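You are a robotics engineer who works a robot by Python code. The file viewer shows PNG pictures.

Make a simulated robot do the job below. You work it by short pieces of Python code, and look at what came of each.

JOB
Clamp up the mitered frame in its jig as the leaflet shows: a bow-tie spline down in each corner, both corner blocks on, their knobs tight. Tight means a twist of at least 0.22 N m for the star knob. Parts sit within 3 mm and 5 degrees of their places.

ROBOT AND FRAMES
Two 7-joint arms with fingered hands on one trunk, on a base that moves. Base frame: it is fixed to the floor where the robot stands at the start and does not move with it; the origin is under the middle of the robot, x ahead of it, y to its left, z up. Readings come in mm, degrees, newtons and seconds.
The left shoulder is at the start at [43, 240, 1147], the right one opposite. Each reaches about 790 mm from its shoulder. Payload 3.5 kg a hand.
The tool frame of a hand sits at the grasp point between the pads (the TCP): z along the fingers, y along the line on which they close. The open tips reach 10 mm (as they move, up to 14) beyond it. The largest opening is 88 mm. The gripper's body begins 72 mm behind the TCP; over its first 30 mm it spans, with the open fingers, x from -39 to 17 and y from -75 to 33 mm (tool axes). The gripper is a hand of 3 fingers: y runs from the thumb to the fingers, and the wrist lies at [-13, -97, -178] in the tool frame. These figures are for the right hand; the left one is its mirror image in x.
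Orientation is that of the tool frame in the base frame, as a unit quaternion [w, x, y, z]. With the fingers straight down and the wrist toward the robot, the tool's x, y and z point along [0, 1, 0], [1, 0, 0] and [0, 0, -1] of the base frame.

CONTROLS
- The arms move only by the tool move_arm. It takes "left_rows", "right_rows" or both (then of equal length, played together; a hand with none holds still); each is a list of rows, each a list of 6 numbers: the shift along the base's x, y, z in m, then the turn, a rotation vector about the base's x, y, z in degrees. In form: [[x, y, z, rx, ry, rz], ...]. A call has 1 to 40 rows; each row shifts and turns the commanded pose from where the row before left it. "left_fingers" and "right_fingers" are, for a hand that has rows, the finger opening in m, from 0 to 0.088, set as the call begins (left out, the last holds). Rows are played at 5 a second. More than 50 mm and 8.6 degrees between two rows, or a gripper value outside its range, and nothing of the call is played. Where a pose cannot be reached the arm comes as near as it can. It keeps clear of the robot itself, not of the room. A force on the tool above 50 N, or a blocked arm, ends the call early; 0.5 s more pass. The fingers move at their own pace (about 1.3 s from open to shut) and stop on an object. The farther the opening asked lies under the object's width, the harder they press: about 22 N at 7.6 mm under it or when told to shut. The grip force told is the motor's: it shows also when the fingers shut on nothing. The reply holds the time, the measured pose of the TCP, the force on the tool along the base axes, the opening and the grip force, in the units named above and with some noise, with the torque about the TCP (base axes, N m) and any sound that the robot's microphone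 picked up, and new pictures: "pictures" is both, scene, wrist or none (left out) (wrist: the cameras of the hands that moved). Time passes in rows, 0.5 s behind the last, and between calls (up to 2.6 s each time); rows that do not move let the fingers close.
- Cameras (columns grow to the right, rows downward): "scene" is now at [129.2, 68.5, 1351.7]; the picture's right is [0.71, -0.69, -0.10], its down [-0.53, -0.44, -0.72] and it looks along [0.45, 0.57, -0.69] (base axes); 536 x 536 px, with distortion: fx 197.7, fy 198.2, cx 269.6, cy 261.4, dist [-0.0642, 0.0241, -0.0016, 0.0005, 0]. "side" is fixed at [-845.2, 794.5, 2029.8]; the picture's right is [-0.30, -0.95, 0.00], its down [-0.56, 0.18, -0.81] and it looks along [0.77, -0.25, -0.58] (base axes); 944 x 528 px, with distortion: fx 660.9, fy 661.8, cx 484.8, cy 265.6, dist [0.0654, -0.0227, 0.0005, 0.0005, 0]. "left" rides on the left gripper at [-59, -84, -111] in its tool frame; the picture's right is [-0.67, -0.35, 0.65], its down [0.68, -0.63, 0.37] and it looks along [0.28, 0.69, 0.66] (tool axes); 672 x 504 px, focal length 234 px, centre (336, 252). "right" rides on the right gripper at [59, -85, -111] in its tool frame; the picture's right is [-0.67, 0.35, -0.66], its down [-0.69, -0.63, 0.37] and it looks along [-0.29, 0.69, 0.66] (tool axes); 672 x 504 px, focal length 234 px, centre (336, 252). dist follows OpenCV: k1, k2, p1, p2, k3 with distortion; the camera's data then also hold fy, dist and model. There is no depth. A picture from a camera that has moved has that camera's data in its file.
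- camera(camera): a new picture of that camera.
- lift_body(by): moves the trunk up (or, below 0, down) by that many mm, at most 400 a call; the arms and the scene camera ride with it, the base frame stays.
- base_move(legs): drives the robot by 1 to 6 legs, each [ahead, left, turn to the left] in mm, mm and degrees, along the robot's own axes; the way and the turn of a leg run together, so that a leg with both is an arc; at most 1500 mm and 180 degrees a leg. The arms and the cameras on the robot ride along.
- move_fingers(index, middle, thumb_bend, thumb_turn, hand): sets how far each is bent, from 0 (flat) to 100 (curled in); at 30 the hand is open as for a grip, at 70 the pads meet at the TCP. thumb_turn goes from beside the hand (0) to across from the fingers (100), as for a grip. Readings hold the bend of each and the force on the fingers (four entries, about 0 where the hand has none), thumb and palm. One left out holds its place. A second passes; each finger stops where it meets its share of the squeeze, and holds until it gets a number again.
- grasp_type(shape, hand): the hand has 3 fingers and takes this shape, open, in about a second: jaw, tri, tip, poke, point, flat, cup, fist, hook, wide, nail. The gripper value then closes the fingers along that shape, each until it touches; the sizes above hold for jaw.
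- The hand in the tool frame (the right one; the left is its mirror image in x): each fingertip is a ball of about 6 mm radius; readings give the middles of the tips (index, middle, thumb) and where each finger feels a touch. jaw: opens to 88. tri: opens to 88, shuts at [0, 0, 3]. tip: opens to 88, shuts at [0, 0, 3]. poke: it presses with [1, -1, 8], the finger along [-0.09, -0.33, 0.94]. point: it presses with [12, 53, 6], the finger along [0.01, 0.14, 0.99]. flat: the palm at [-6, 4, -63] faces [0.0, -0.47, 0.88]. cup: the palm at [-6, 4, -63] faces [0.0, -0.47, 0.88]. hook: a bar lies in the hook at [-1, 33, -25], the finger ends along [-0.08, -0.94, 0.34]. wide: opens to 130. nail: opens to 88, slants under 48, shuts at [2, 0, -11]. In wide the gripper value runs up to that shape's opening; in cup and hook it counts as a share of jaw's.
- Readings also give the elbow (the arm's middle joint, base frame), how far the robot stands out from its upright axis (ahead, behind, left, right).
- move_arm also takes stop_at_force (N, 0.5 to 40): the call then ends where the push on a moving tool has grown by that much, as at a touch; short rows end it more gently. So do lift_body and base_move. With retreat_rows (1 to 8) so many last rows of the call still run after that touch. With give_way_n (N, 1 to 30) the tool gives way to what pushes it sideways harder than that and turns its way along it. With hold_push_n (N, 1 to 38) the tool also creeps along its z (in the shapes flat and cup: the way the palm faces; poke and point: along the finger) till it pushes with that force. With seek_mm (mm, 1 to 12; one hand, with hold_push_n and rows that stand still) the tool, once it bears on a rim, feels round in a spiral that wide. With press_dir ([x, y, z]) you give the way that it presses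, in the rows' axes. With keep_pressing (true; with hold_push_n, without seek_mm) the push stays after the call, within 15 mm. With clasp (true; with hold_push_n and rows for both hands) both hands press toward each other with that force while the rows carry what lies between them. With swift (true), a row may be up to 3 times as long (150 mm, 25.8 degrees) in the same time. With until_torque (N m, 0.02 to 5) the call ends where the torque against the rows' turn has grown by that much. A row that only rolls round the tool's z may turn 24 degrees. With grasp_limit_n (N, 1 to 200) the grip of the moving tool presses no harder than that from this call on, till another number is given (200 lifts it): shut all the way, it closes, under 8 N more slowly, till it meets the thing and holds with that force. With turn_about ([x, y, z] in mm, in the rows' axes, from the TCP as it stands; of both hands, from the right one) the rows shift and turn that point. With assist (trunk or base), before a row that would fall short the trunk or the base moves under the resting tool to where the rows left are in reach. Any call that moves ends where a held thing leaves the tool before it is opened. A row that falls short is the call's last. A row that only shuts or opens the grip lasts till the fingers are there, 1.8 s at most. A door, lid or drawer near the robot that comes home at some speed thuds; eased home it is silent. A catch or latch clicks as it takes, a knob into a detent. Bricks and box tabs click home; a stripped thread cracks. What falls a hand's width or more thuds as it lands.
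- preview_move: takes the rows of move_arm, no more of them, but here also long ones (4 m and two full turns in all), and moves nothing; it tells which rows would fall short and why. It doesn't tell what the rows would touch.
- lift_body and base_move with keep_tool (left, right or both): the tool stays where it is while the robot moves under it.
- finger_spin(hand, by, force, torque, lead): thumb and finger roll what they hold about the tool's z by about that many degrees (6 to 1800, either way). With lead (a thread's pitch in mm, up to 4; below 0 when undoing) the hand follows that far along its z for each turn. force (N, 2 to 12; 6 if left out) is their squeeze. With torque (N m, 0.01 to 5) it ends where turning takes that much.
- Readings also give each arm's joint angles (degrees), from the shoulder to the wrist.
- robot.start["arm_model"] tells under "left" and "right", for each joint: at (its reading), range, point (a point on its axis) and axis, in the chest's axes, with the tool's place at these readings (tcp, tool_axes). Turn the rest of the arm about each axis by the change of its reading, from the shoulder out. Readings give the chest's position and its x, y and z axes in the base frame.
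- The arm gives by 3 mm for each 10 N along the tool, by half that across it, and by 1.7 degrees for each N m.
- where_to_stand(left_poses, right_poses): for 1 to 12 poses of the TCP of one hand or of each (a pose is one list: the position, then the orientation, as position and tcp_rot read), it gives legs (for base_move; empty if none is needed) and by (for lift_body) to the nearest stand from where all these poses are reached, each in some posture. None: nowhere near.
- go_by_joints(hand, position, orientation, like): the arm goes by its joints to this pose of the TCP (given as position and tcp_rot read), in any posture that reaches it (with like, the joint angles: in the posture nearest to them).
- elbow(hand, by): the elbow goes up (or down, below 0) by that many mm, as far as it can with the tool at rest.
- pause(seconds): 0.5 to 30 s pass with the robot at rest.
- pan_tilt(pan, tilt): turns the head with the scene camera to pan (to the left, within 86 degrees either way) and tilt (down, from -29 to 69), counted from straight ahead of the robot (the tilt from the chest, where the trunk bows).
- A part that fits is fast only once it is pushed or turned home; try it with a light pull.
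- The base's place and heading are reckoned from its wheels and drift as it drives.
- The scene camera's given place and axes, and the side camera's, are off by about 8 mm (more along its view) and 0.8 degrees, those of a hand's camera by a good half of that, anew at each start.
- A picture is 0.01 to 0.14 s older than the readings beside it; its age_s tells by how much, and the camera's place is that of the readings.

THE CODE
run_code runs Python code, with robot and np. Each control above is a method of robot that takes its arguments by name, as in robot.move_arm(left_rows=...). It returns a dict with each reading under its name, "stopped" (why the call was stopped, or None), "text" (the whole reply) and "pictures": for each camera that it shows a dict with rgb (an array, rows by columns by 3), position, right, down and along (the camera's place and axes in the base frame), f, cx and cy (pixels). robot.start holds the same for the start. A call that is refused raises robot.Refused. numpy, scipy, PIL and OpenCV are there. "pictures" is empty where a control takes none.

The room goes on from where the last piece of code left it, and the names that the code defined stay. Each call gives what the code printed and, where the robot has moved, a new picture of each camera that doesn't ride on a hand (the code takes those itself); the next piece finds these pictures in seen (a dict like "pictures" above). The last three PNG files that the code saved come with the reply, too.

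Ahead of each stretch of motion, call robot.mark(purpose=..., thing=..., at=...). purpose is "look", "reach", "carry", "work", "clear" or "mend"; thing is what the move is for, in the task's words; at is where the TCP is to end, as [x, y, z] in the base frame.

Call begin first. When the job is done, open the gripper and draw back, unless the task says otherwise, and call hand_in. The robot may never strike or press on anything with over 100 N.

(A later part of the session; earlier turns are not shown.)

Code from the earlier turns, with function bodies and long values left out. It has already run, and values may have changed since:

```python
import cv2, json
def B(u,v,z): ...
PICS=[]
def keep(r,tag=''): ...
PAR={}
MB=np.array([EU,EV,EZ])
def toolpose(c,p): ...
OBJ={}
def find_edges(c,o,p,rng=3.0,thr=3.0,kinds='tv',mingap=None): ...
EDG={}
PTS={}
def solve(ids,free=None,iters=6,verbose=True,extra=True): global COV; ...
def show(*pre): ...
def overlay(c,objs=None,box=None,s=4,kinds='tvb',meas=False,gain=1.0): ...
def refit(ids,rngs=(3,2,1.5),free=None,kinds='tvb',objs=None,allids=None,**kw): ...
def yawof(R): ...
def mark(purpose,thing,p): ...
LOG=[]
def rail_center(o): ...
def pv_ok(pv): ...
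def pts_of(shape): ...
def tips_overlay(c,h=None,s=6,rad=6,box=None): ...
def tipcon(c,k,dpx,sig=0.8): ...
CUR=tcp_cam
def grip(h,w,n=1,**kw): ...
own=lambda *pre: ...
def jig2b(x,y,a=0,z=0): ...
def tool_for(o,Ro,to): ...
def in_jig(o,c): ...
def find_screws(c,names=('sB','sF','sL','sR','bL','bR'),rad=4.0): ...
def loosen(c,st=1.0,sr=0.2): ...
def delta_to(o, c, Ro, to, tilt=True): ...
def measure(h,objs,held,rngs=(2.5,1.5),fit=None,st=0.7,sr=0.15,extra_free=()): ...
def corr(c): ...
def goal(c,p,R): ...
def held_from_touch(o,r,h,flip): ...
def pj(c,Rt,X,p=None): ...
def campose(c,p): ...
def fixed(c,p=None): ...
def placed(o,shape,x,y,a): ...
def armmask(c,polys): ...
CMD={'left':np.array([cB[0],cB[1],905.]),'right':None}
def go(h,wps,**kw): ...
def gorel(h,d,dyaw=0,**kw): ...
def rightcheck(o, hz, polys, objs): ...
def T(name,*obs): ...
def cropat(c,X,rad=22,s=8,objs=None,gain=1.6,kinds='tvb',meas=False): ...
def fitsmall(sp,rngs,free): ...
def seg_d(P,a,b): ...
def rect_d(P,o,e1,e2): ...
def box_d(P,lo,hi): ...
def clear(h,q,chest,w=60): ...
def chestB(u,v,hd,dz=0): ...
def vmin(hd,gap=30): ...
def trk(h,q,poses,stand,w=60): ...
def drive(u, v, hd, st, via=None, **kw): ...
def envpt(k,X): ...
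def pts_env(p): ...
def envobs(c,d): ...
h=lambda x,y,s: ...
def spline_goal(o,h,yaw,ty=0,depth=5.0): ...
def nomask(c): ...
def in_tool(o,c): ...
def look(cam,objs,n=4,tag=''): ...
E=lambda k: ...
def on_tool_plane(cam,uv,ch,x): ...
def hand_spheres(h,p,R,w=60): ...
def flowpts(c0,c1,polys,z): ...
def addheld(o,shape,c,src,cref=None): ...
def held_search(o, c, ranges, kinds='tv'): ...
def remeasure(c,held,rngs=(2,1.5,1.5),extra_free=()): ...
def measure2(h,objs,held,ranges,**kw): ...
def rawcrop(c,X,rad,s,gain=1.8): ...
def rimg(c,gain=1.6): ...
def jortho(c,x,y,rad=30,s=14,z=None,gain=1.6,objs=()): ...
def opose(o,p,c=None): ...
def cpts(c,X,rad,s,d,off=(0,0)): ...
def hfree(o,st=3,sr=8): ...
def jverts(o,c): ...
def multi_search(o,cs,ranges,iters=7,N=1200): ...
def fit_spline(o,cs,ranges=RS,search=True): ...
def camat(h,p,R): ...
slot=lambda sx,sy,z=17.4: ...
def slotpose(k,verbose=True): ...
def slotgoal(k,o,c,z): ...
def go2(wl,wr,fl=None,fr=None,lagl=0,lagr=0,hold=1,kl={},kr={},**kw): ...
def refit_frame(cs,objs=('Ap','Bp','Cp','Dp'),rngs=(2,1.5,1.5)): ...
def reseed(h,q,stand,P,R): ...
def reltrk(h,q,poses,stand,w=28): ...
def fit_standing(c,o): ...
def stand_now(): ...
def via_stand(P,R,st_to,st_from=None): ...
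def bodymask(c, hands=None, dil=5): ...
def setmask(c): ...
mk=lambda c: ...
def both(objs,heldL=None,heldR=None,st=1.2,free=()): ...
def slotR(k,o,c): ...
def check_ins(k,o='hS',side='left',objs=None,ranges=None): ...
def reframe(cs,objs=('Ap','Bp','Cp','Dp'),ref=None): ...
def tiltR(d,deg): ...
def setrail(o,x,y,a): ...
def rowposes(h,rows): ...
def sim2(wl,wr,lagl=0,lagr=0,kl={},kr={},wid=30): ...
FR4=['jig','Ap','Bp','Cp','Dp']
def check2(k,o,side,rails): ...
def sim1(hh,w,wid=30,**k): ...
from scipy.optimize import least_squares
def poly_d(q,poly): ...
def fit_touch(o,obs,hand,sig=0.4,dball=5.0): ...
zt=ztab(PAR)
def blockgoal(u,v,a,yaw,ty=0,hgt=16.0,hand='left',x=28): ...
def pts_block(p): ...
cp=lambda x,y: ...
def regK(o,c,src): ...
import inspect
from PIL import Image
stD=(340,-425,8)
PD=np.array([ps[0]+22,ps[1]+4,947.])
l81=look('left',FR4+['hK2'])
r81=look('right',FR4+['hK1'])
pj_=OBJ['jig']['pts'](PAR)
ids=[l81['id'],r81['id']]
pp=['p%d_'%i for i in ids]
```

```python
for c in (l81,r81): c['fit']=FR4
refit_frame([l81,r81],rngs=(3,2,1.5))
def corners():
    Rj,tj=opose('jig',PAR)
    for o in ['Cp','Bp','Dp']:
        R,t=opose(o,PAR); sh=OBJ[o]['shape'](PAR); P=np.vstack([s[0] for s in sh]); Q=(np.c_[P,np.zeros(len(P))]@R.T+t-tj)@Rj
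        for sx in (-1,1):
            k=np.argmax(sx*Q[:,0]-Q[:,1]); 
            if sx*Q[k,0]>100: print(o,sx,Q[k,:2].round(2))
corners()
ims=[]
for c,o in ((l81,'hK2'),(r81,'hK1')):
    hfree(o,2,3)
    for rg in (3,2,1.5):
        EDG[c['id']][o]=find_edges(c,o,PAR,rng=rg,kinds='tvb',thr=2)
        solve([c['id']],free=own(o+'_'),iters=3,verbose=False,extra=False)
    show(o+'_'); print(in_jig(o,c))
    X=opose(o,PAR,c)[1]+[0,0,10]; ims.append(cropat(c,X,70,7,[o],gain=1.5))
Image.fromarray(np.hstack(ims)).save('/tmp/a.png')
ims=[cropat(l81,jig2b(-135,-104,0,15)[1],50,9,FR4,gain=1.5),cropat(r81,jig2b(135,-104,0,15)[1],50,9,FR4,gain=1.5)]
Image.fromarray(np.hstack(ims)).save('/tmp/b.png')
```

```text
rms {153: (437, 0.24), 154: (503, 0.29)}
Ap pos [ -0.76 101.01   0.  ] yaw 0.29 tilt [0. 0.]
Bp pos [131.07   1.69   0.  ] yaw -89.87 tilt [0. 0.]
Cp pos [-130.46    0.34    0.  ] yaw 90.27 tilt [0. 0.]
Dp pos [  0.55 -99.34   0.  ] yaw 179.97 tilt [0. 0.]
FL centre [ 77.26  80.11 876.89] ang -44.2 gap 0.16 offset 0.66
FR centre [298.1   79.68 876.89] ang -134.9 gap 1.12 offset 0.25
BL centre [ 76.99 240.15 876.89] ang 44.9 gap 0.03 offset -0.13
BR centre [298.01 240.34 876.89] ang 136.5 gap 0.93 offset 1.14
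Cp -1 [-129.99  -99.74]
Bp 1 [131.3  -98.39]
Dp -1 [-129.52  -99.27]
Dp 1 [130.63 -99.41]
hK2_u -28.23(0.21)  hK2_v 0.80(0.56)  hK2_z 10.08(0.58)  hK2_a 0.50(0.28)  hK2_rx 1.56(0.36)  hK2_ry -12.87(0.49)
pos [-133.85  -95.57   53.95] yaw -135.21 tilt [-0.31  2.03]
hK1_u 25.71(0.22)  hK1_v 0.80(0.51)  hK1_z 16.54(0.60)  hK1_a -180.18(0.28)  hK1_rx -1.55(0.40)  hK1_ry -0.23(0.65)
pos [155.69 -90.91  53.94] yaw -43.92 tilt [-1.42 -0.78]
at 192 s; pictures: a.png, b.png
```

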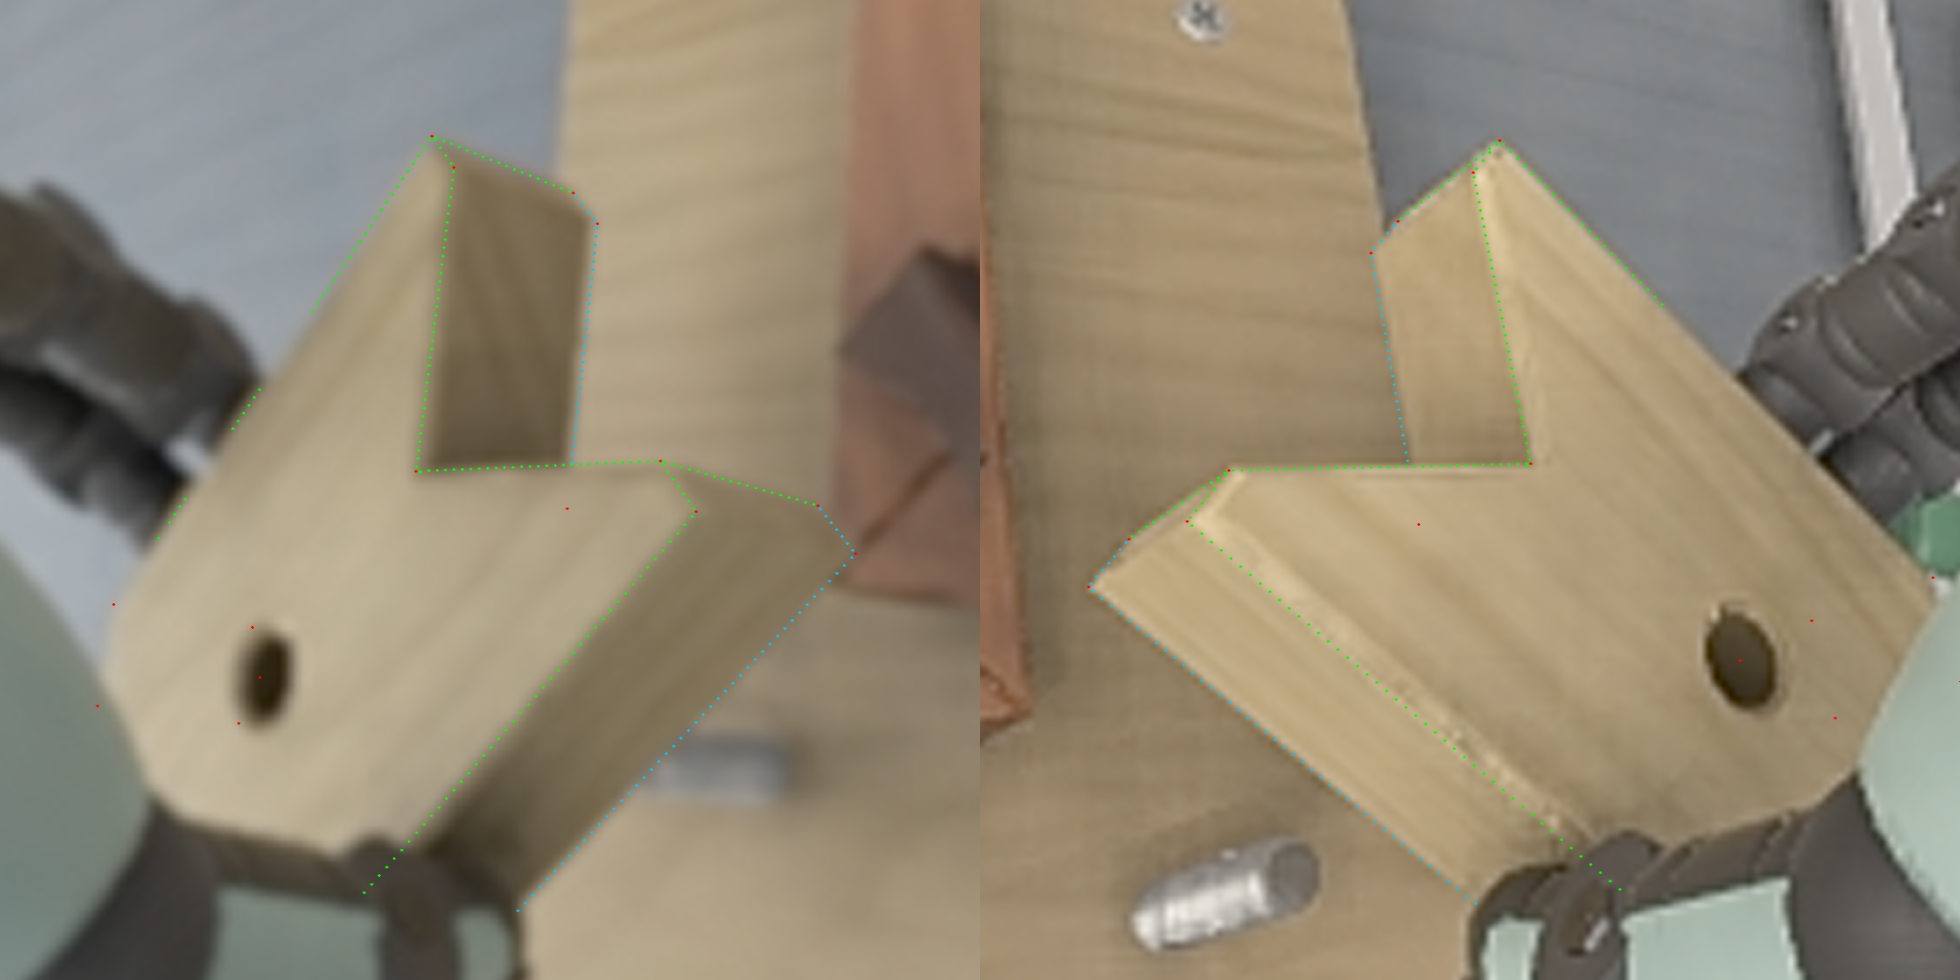

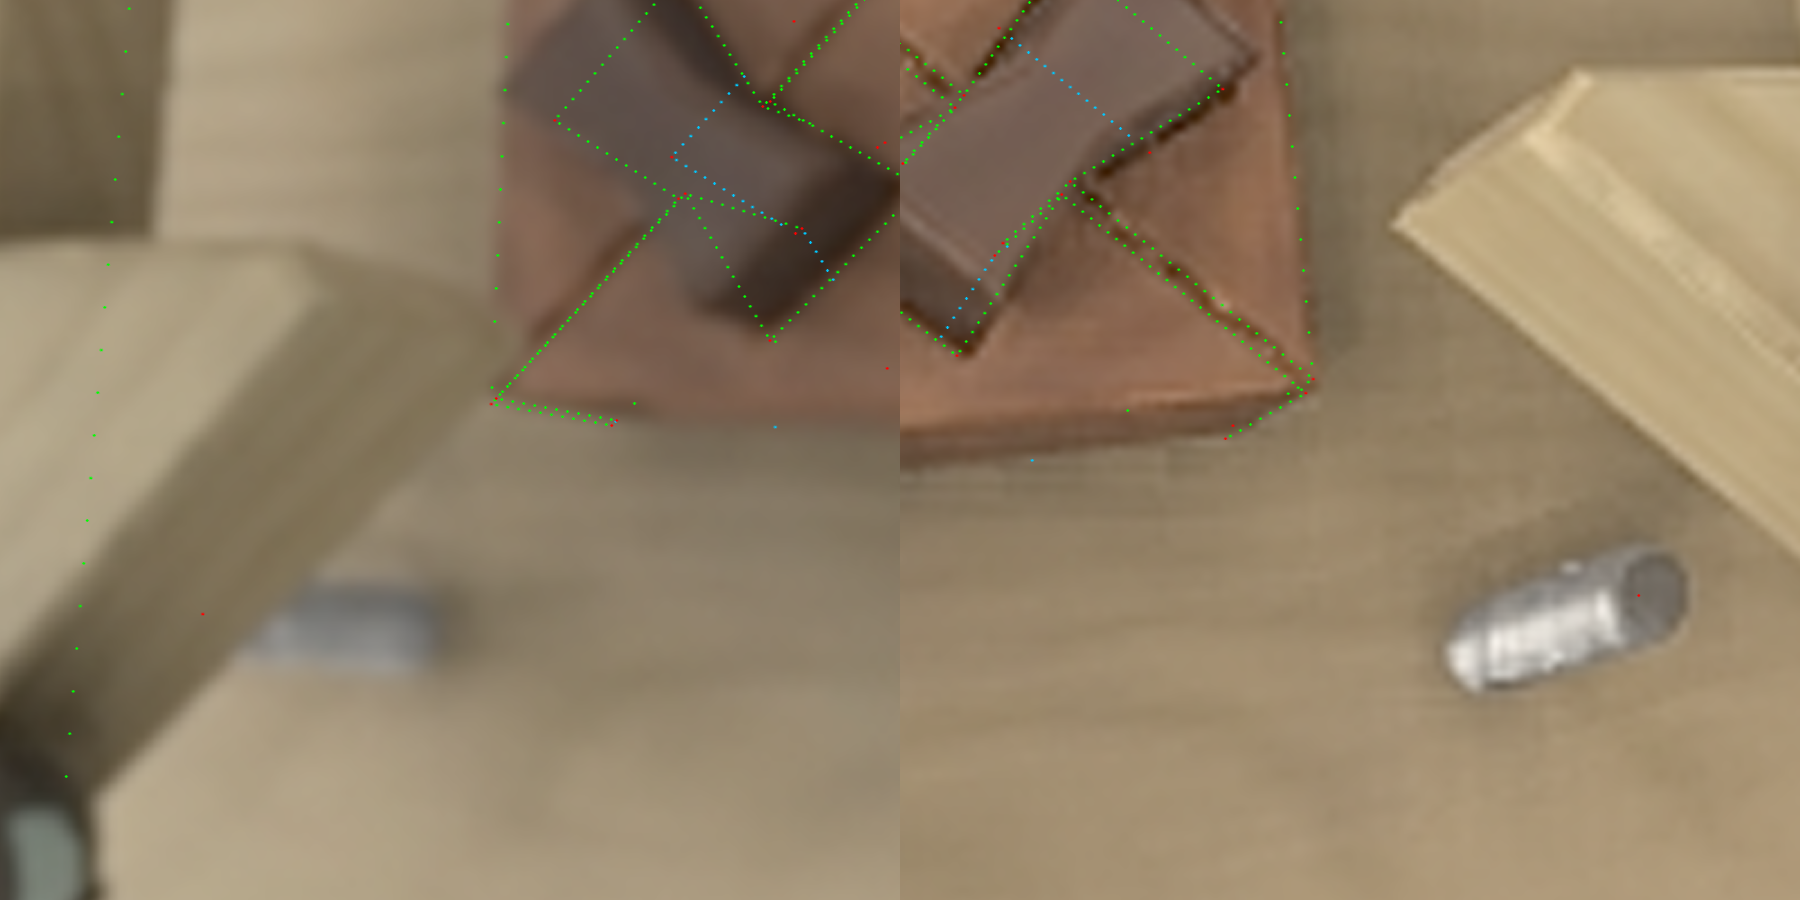

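```python
def drawc(c,X,rad,s,curves,gain=1.5):
    im=rawcrop(c,X,rad,s,gain).copy(); Rt=campose(c,PAR); w=pj(c,Rt,np.array(X,float)); o=np.array([int(w[0])-rad,int(w[1])-rad])
    for P,col in curves:
        for q in (pj(c,Rt,np.array(P,float))-o)*s: cv2.circle(im,(int(round(q[0])),int(round(q[1]))),1,col,-1)
    return im
def circ(R,t,x,y,z,r,n=36):
    a=np.linspace(0,2*np.pi,n,endpoint=False); return np.c_[x+r*np.cos(a),y+r*np.sin(a),z+0*a]@R.T+t
Rj,tj=opose('jig',PAR)
ims=[]
for c,sx in ((l81,-1),(r81,1)):
    cv=[(circ(Rj,tj,sx*150.4,-120.0,z,4),col) for z,col in ((0,(0,255,0)),(28.5,(255,0,0)),(31,(0,0,255)))]
    ims.append(drawc(c,jig2b(sx*150.4,-120,0,15)[1],20,20,cv))
im2=[]
for c,o in ((l81,'hK2'),(r81,'hK1')):
    R,t=opose(o,PAR,c); cv=[(circ(R,t,28.16,0,19.3,rr),col) for rr,col in ((4.5,(0,255,0)),(5.5,(255,0,0)))]
    im2.append(drawc(c,R@[28.16,0,19.3]+t,20,20,cv))
Image.fromarray(np.vstack([np.hstack(ims),np.hstack(im2)])).save('/tmp/a.png')
```

```text
at 192 s; pictures: a.png
```

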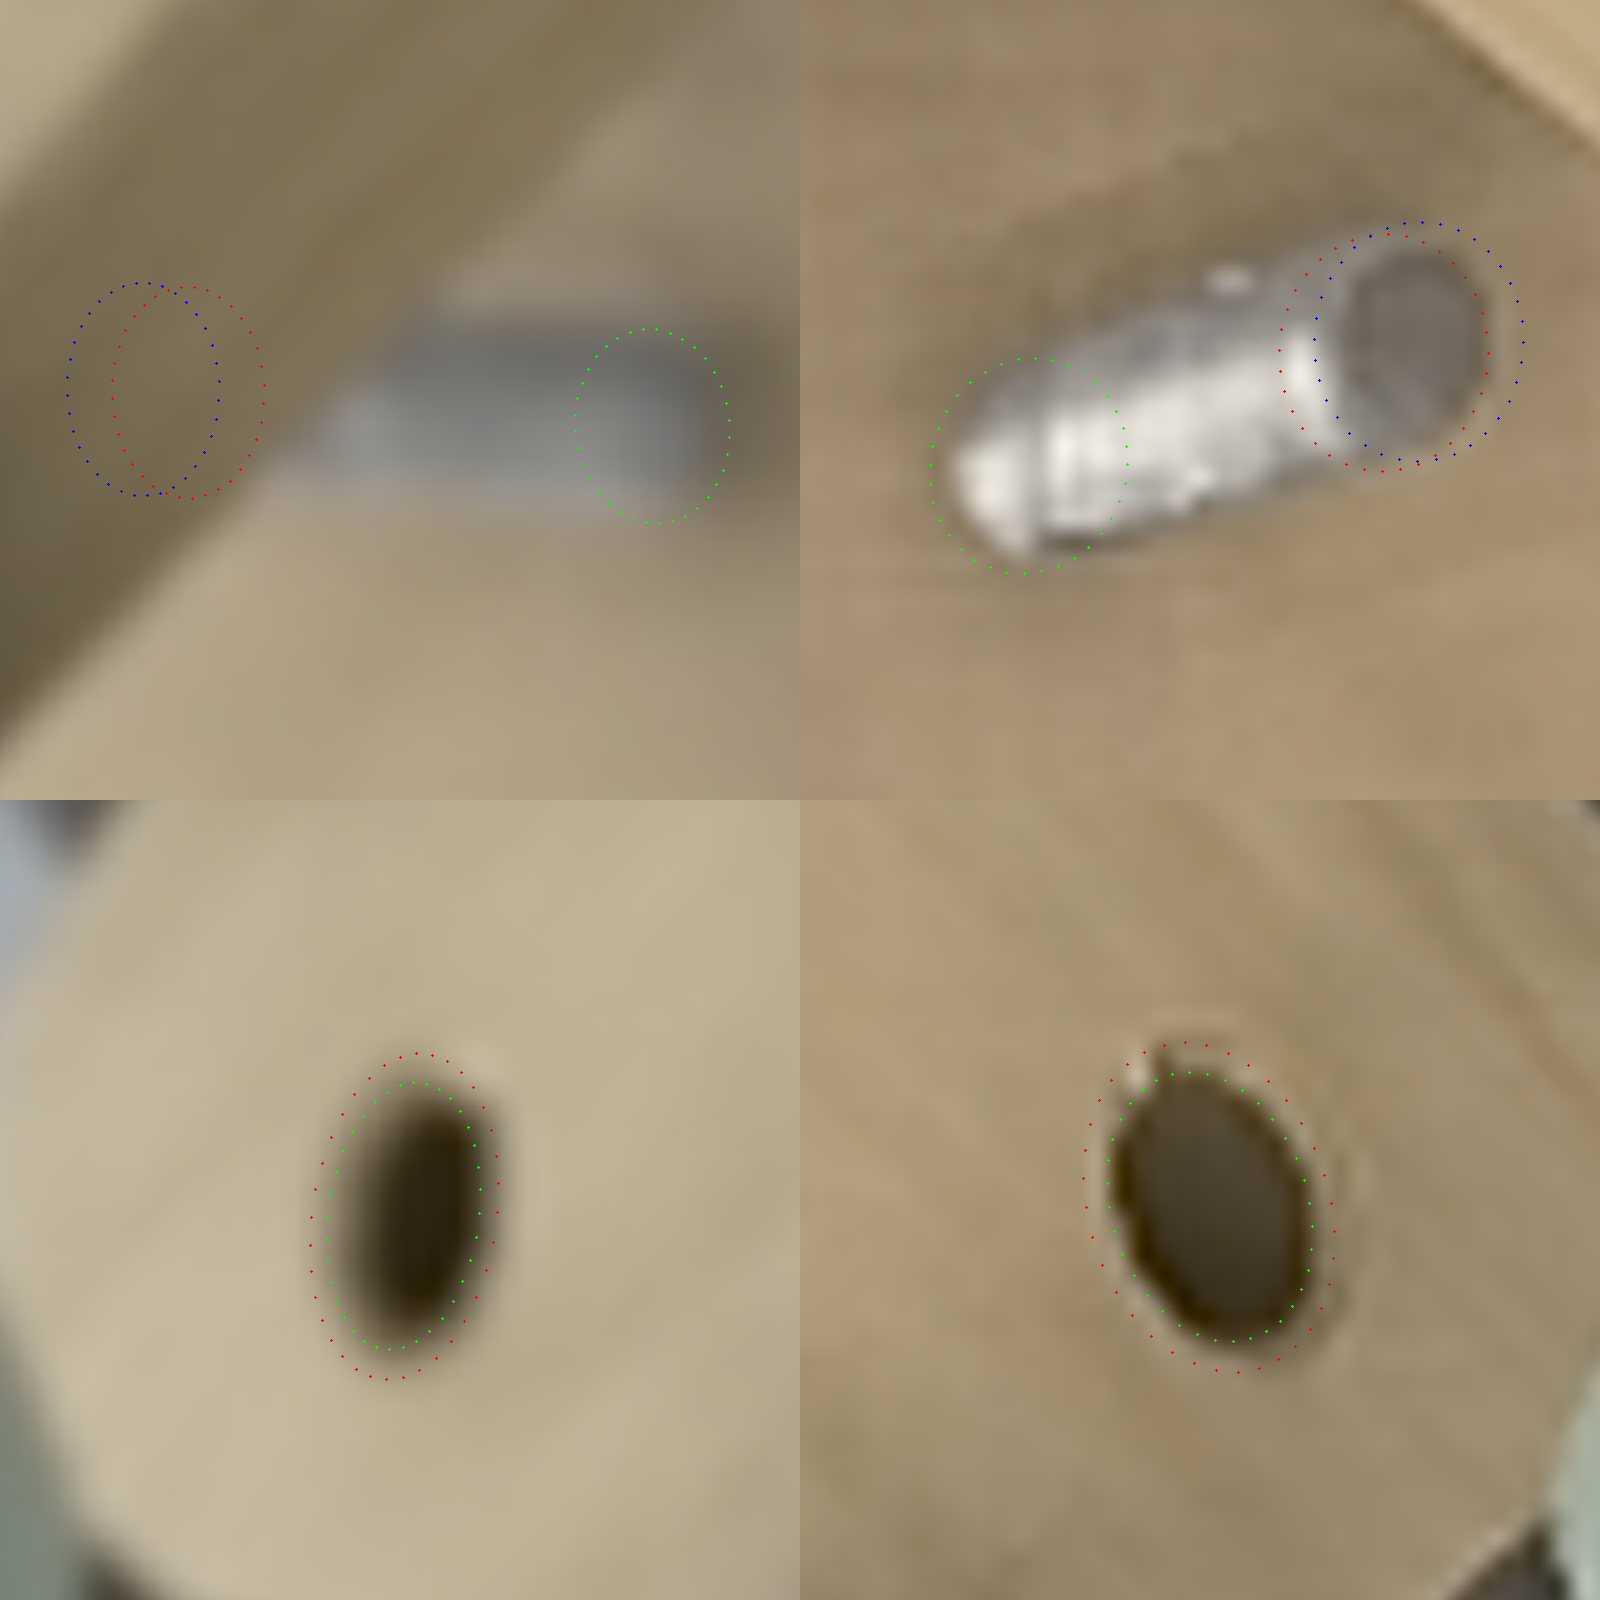

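```python
for c in PICS[130:]:
    if c['cam'] in('left','right'):
        i=c['id']; print(i,c['cam'],c['stand'],c.get('objs'),[round(PAR.get('p%d_%s'%(i,k),0),2) for k in('tx','ty','tz')],toolpose(c,PAR)[1].round(1),c['r'][c['cam']+'_position'][2],c['r'][c['cam']+'_width'])
print(zt)
```

```text
130 right 6 ['S3'] [np.float64(2.27), np.float64(-0.66), np.float64(1.09)] [452.5 452.  883.1] 882.6 27.9
131 right 6 ['hS3'] [np.float64(2.27), np.float64(-0.66), np.float64(1.09)] [452.5 451.9 883. ] 882.6 5.4
132 right 6 ['jig', 'Ap', 'Bp', 'Cp', 'Dp', 'hS3'] [np.float64(-2.26), np.float64(1.05), np.float64(-0.25)] [296.8 242.4 926. ] 925.8 5.3
134 left 6 ['jig', 'Ap', 'Bp', 'Cp', 'Dp', 'hS3'] [np.float64(-2.15), np.float64(-1.6), np.float64(0.37)] [-55.6 198.6 933. ] 931.6 30.0
135 left 6 ['jig', 'Ap', 'Bp', 'Cp', 'Dp', 'hS3'] [np.float64(-1.99), np.float64(-1.66), np.float64(0.58)] [-55.8 198.5 933.1] 932.0 30.0
136 right 6 ['jig', 'Ap', 'Bp', 'Cp', 'Dp', 'hS3'] [np.float64(-1.92), np.float64(-0.49), np.float64(-0.69)] [299.5 241.2 918.2] 918.1 5.2
137 left 6 ['jig', 'Ap', 'Bp', 'Cp', 'Dp', 'hS3'] [np.float64(-2.05), np.float64(-1.56), np.float64(0.49)] [-56.1 198.5 933. ] 932.0 30.0
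138 right 6 ['jig', 'Ap', 'Bp', 'Cp', 'Dp', 'hS3'] [np.float64(-1.85), np.float64(-0.33), np.float64(-0.57)] [299.7 242.1 911.2] 911.2 4.2
139 left 6 ['jig', 'Ap', 'Bp', 'Cp', 'Dp', 'P4'] [np.float64(-1.99), np.float64(-1.66), np.float64(0.57)] [-55.9 198.6 933.1] 931.9 30.0
140 right 6 ['jig', 'Ap', 'Bp', 'Cp', 'Dp', 'P4'] [np.float64(-1.86), np.float64(0.05), np.float64(-0.4)] [299.4 242.2 908.8] 908.2 27.5
142 left 7 ['K1', 'K2'] [0.0, 0.0, 0.0] [1034.2  293.3  949.9] 950.4 69.5
144 left 7 ['K1', 'K2'] [0.0, 0.0, np.float64(0.08)] [1001.5  442.7  909.2] 907.6 69.5
145 left 7 ['hK2'] [0.0, 0.0, 0.0] [1000.5  449.7  876.7] 875.4 42.8
147 right 8 ['K1'] [0.0, 0.0, 0.0] [1012.2  229.4  949.9] 950.1 28.2
149 right 8 ['K1'] [np.float64(-0.31), np.float64(0.08), np.float64(1.63)] [1009.1  330.8  879.7] 877.3 72.5
150 right 8 ['K1'] [np.float64(-0.12), np.float64(0.07), np.float64(2.33)] [1010.4  331.2  875.5] 873.3 42.2
153 left 9 ['jig', 'Ap', 'Bp', 'Cp', 'Dp', 'hK2'] [np.float64(0.33), np.float64(-0.23), np.float64(0.34)] [ 36.1  46.  947.5] 946.6 41.2
154 right 9 ['jig', 'Ap', 'Bp', 'Cp', 'Dp', 'hK1'] [np.float64(-0.24), np.float64(0.39), np.float64(0.24)] [360.5  49.  947.5] 946.2 41.3
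860.4338166769164
at 192 s; pictures: none, as the robot has not moved
```

```python
def holepx(c,o):
    R,t=opose(o,PAR,c); w=pj(c,campose(c,PAR),R@[28.16,0,19.3]+t); x0,y0=int(w[0])-11,int(w[1])-11
    P=np.asarray(c['rgb'],float)[y0:y0+23,x0:x0+23].mean(2); bg=np.percentile(P,75); d=np.clip((bg-P)/(bg-P.min())-0.3,0,0.35); yy,xx=np.mgrid[:23,:23]
    return np.array([(d*xx).sum()/d.sum()+x0,(d*yy).sum()/d.sum()+y0]),w
def fitK(o,c,depth,rx,ry):
    # tilt and depth fixed; hole on its pixel; angle from the edges
    PAR[o+'_rx'],PAR[o+'_ry']=rx,ry
    q,_=holepx(c,o)
    def res(x):
        for k,v in zip('uvz',x): PAR[o+'_'+k]=v
        R,t=opose(o,PAR,c); Rt,tt=toolpose(c,PAR)
        return np.r_[pj(c,campose(c,PAR),R@[28.16,0,19.1]+t)-q,(tt-t)@R[:,2]-depth]
    for it in range(2):
        s=least_squares(res,[PAR[o+'_'+k] for k in'uvz']); res(s.x)
        keepv={k:PAR[o+'_'+k] for k in'uvz'}; hfree(o,3,3)
        EDG[c['id']][o]=find_edges(c,o,PAR,rng=3,kinds='tvb',thr=2)
        solve([c['id']],free=own(o+'_u',o+'_v',o+'_z',o+'_a'),iters=3,verbose=False,extra=False); print('edge fit',[round(PAR[o+'_'+k],2) for k in'uvza'])
    s=least_squares(res,[PAR[o+'_'+k] for k in'uvz']); res(s.x)
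    R,t=opose(o,PAR,c); Rt,tt=toolpose(c,PAR); print(o,[round(PAR[o+'_'+k],2) for k in'uvza'],'hole bottom in tool',(Rt.T@(R@[28.16,0,0]+t-tt)).round(2),'TCP in block',(R.T@(tt-t)).round(2),in_jig(o,c))
fitK('hK2',l81,16.2,0,-14.2); fitK('hK1',r81,13.5,-0.13,-0.17)
Image.fromarray(np.hstack([cropat(c,opose(o,PAR,c)[1]+[0,0,10],70,7,[o],gain=1.5) for c,o in ((l81,'hK2'),(r81,'hK1'))])).save('/tmp/a.png')
```

```text
edge fit [np.float64(-28.13), np.float64(3.04), np.float64(12.17), np.float64(0.9)]
edge fit [np.float64(-28.12), np.float64(3.06), np.float64(12.2), np.float64(0.9)]
hK2 [np.float64(-28.79), np.float64(0.64), np.float64(9.42), np.float64(0.9)] hole bottom in tool [-1.5   1.09 16.33] TCP in block [25.59  1.05 16.2 ] pos [-133.24  -95.18   54.44] yaw -135.78 tilt [-0.15  0.  ]
edge fit [np.float64(25.98), np.float64(-0.68), np.float64(15.15), np.float64(-180.08)]
edge fit [np.float64(26.0), np.float64(-0.72), np.float64(15.11), np.float64(-180.09)]
hK1 [np.float64(27.03), np.float64(-1.93), np.float64(13.58), np.float64(-180.09)] hole bottom in tool [-1.13 -1.89 13.5 ] TCP in block [27.08  1.92 13.5 ] pos [152.83 -91.94  56.89] yaw -44.00 tilt [-0.39  0.2 ]
at 192 s; pictures: a.png
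```

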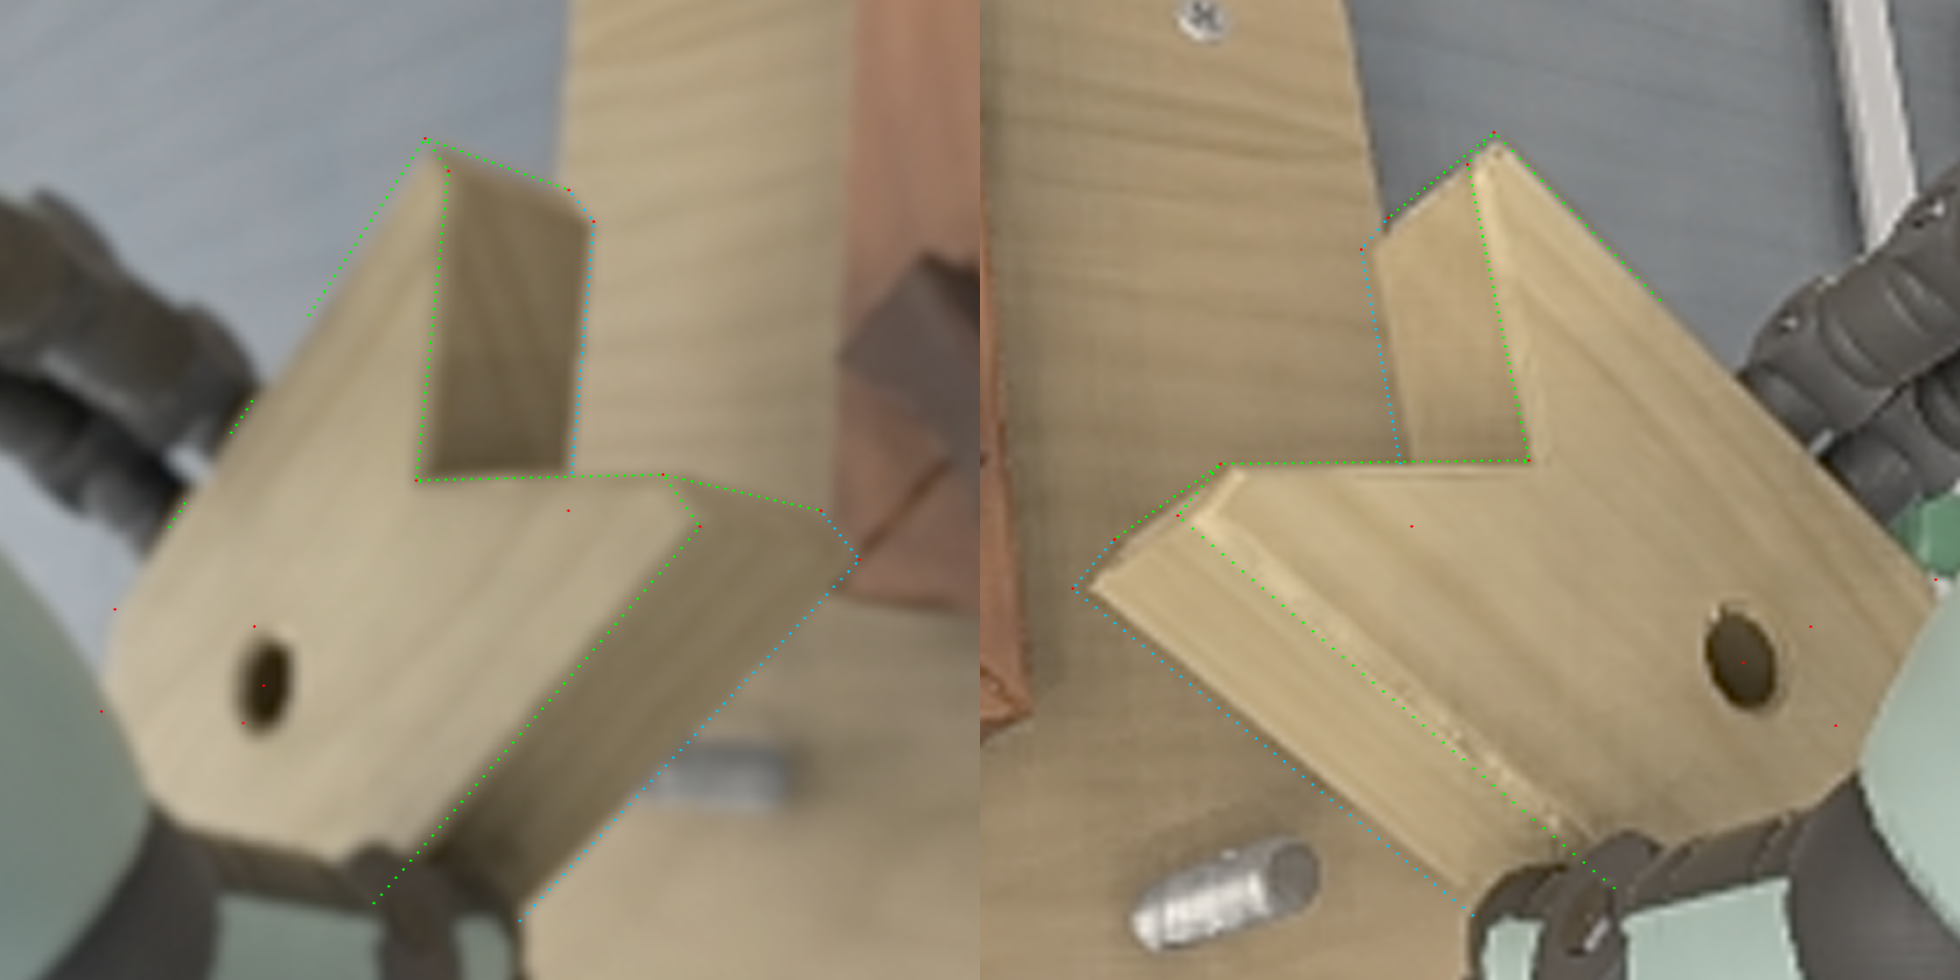

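```python
PAR['hK2_a']=0.5
def blockat(sx,z,dx=0,dy=0,da=0):
    a=(-45 if sx>0 else -135)+da; R,t=jig2b(sx*150.5+dx,-120.0+dy,a,z); return R,t-R@[28.16,0,0]
def holeinjig(o,c):
    R,t=opose(o,PAR,c); Rj,tj=opose('jig',PAR); return (Rj.T@(R@[28.16,0,0]+t-tj)).round(2)
gl=delta_to('hK2',l81,*blockat(-1,35)); gr=delta_to('hK1',r81,*blockat(1,35))
print(gl[0],yawof(gl[1]),gr[0],yawof(gr[1]))
wl=[(gl[0],gl[1],7)]; wr=[(gr[0]+[2,1,9],gr[1],12),(gr[0],gr[1],6)]
sim2(wl,wr,wid=52)
mark('carry','corner blocks',gl[0])
r=go2(wl,wr,hold=1)
```

```text
[ 38.82  41.22 927.39] 45.35035089626392 [338.21  40.22 925.12] -45.38930151680808
rows 5 hand gap [39, 30, 23, 21, 20] obstacles 263 end [ 39.  41. 927.] [338.  40. 925.]
t 193.7 left p [ 39.4  40.  927.2] yaw 45.60 zax [-0.16 -0.17] | cam [ 37.1  39.5 928.3] 45.51 | F [-0.7 -0.  -0.5] T [0.01 0.01 0.  ] w 41.6 g 22.6 q [  80   57  -72  113  106 -138  154] stopped None
  >> left_touch: [[-5.1, 27.1, 3.9], [8.4, 26.6, 3.6], [-1.0, -25.0, 3.2]]
  >> right_touch: [[4.1, 24.4, 2.9], [-9.6, 24.0, 4.2], [1.0, -26.6, 3.0]]
  >> left joints allow a turn about the tool's z of: [160.0, -50.0]
  >> right joints allow a turn about the tool's z of: [260.0, -110.0]
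t 193.7 right p [336.1  41.4 923.7] yaw -45.30 zax [-0.    0.01] | cam [335.9  39.  924. ] -45.43 | F [-0.3  0.3  0.1] T [0.01 0.01 0.02] w 40.9 g 21.6 q [ 112   32 -102  108 -137  113  -66] stopped None
  >> left_touch: [[-5.1, 27.1, 3.9], [8.4, 26.6, 3.6], [-1.0, -25.0, 3.2]]
  >> right_touch: [[4.1, 24.4, 2.9], [-9.6, 24.0, 4.2], [1.0, -26.6, 3.0]]
  >> left joints allow a turn about the tool's z of: [160.0, -50.0]
  >> right joints allow a turn about the tool's z of: [260.0, -110.0]
at 194 s; pictures: scene, side
```

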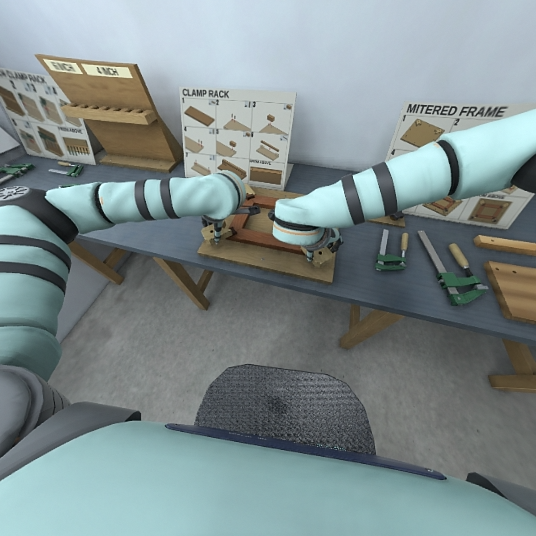

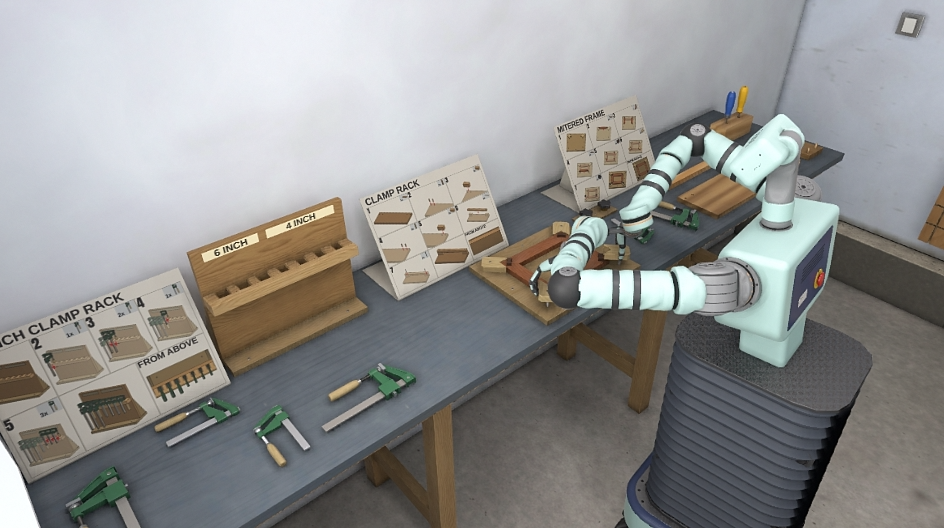

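```python
def look2(hl,hr,objs=FR4,fit=None):
    out=[]
    for hh,o in (('left',hl),('right',hr)):
        if o is False: out.append(None); continue
        c=look(hh,objs+([o] if o else [])); setmask(c); loosen(c,1.5,0.2); c['fit']=fit or objs; i=c['id']
        refit([i],(4,3,2),free=own('p%d_'%i),extra=False); PTS[i]={'jig':find_screws(c)}; refit([i],(2,1.5),free=own('p%d_'%i),extra=False); show('p%d_'%i)
        if o: print(o,in_jig(o,c),'hole',holeinjig(o,c) if o[:2]=='hK' else '')
        out.append(c)
    return out
l82,r82=look2('hK2','hK1')
for c,o in ((l82,'hK2'),(r82,'hK1')): print(holepx(c,o))
Image.fromarray(np.hstack([cropat(c,jig2b(sx*140,-110,0,30)[1],80,6,FR4+[o],gain=1.5) for c,o,sx in ((l82,'hK2',-1),(r82,'hK1',1))])).save('/tmp/a.png')
```

```text
rms {155: (435, 0.24)}
rms {155: (432, 0.22)}
p155_tx 0.99(0.24)  p155_ty 0.86(0.15)  p155_tz -0.74(0.18)  p155_rx -0.08(0.05)  p155_ry 0.16(0.08)  p155_rz -0.07(0.04)
hK2 pos [-131.64 -100.71   34.85] yaw -134.81 tilt [-0.22 -0.01] hole [-151.49 -120.69   34.77]
rms {156: (443, 0.24)}
rms {156: (442, 0.24)}
p156_tx 0.39(0.26)  p156_ty 1.29(0.16)  p156_tz 0.29(0.22)  p156_rx 0.06(0.05)  p156_ry -0.05(0.07)  p156_rz 0.15(0.04)
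hK1 pos [ 128.94 -100.02   33.99] yaw -44.93 tilt [-0.09 -0.2 ] hole [ 148.87 -119.91   33.96]
(array([328.98, 297.56]), array([328.7 , 298.16]))
(array([336.5 , 297.52]), array([337.03, 297.6 ]))
at 194 s; pictures: a.png
```

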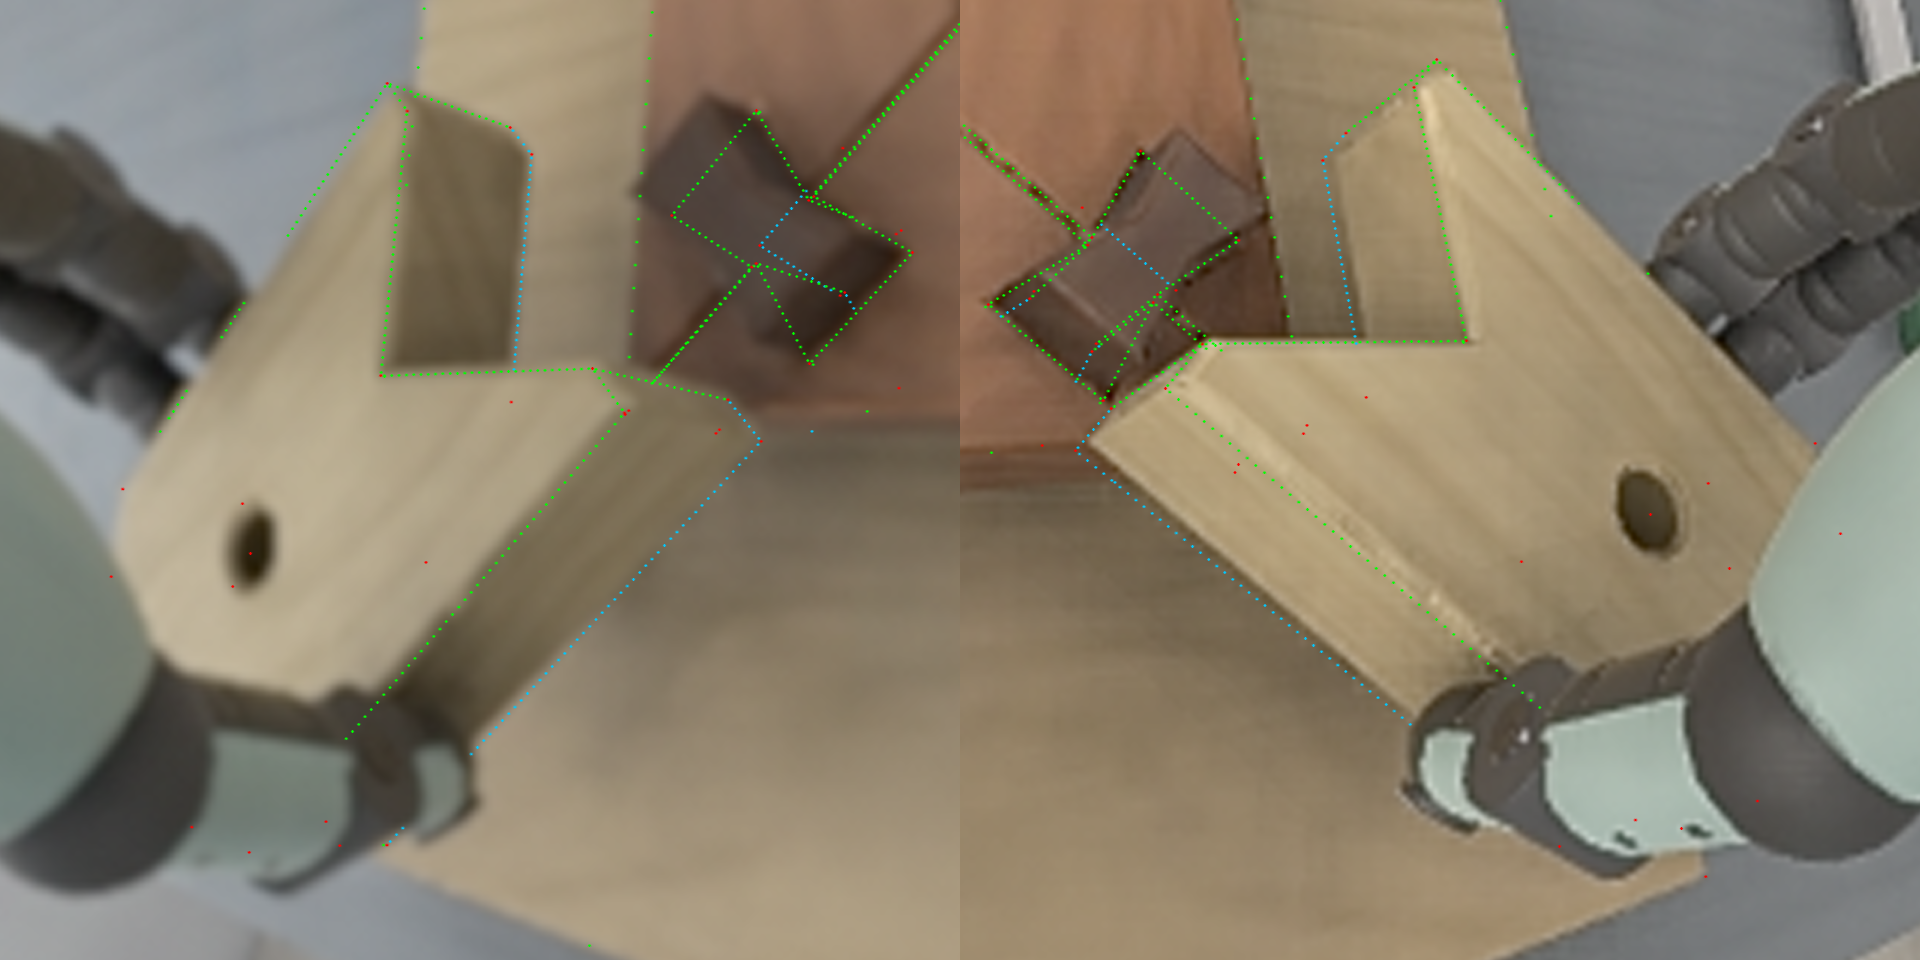

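```python
def rowsB(steps):
    return [list(MB.T@np.array(s[:3],float)/1000)+list(MB.T@np.array(s[3:6],float) if len(s)>3 else [0.,0.,0.]) for s in steps]
def mv(l=None,r=None,**kw):
    a={}
    if l is not None: a['left_rows']=rowsB(l)
    if r is not None: a['right_rows']=rowsB(r)
    q=robot.move_arm(**a,**kw); keep(q); LOG.append(q); CMD['left']=CMD['right']=None
    for hh,x in (('left',l),('right',r)):
        if x is not None:
            F=MB@np.array(q.get(hh+'_mean force',q[hh+'_ft_force'])); print(hh,'p',CUR(hh)[1].round(1),'yaw %.1f'%yawof(CUR(hh)[0]),'F',F.round(1),'T',(MB@np.array(q[hh+'_torque'])).round(3),'w',q[hh+'_width'],'g',q[hh+'_grasp_force'])
    print('t',q['time'],'stopped',q['stopped'],[ (k,q[k]) for k in q if 'sound' in k or 'heard' in k]); return q
print(MB.round(3), B(100,0,0)-B(0,0,0))
L=[(0.8,0.3,-1.5),(0,0,-1.2)]+[(0,0,-1.2)]*3+[(0,0,-2)]*2
R_=[(2.0,0,-0.8),(0,0,-1.1)]+[(0,0,-1.2)]*3+[(0,0,-2)]*2
mark('carry','corner blocks',CUR('left')[1]+[0.8,0.3,-10.3])
q=mv(L,R_,stop_at_force=3)
```

```text
[[ 0.4  -0.92  0.  ]
 [ 0.92  0.4   0.  ]
 [ 0.    0.    1.  ]] [ 39.55 -91.84   0.  ]
left p [ 40.9  40.4 917.9] yaw 45.5 F [ 0.1 -0.6 -0.6] T [0.01 0.02 0.03] w 41.6 g 22.6
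right p [338.3  38.  915. ] yaw -45.4 F [-1.   0.2 -0.4] T [ 0.03 -0.04 -0.01] w 40.9 g 22.1
t 195.6 stopped None []
at 196 s; pictures: scene, side
```

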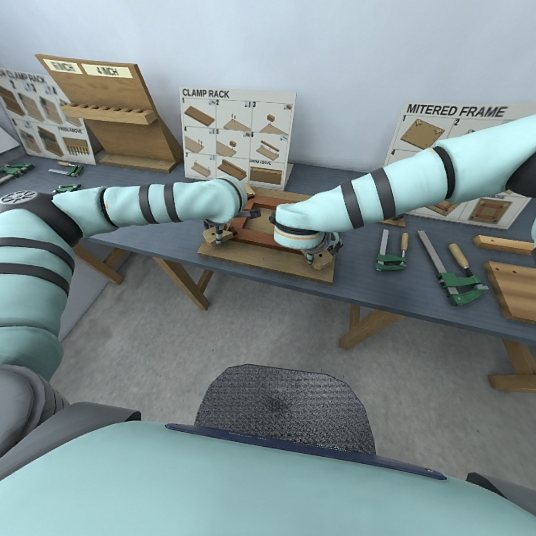

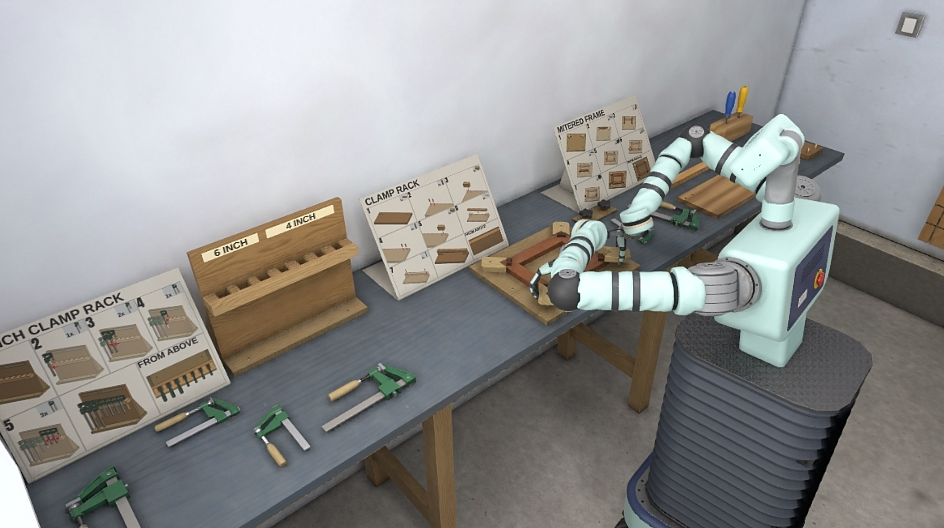

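```python
l83,r83=look2('hK2','hK1')
for c,o in ((l83,'hK2'),(r83,'hK1')): print(holepx(c,o))
Image.fromarray(np.hstack([cropat(c,jig2b(sx*140,-110,0,30)[1],80,6,FR4+[o],gain=1.5) for c,o,sx in ((l83,'hK2',-1),(r83,'hK1',1))])).save('/tmp/a.png')
```

```text
rms {157: (414, 0.22)}
rms {157: (409, 0.2)}
p157_tx -1.73(0.22)  p157_ty 0.34(0.14)  p157_tz -1.20(0.16)  p157_rx 0.00(0.05)  p157_ry 0.24(0.08)  p157_rz -0.02(0.04)
hK2 pos [-130.68 -100.16   24.2 ] yaw -134.75 tilt [-0.26  0.04] hole [-150.51 -120.16   24.12]
rms {158: (447, 0.24)}
rms {158: (442, 0.23)}
p158_tx -0.26(0.25)  p158_ty 1.12(0.15)  p158_tz 0.76(0.20)  p158_rx 0.04(0.05)  p158_ry 0.00(0.07)  p158_rz 0.10(0.04)
hK1 pos [ 130.63 -101.24   25.41] yaw -44.94 tilt [-0.13 -0.19] hole [ 150.57 -121.14   25.38]
(array([328.99, 297.48]), array([328.71, 298.15]))
(array([336.34, 297.34]), array([337.04, 297.59]))
at 196 s; pictures: a.png
```

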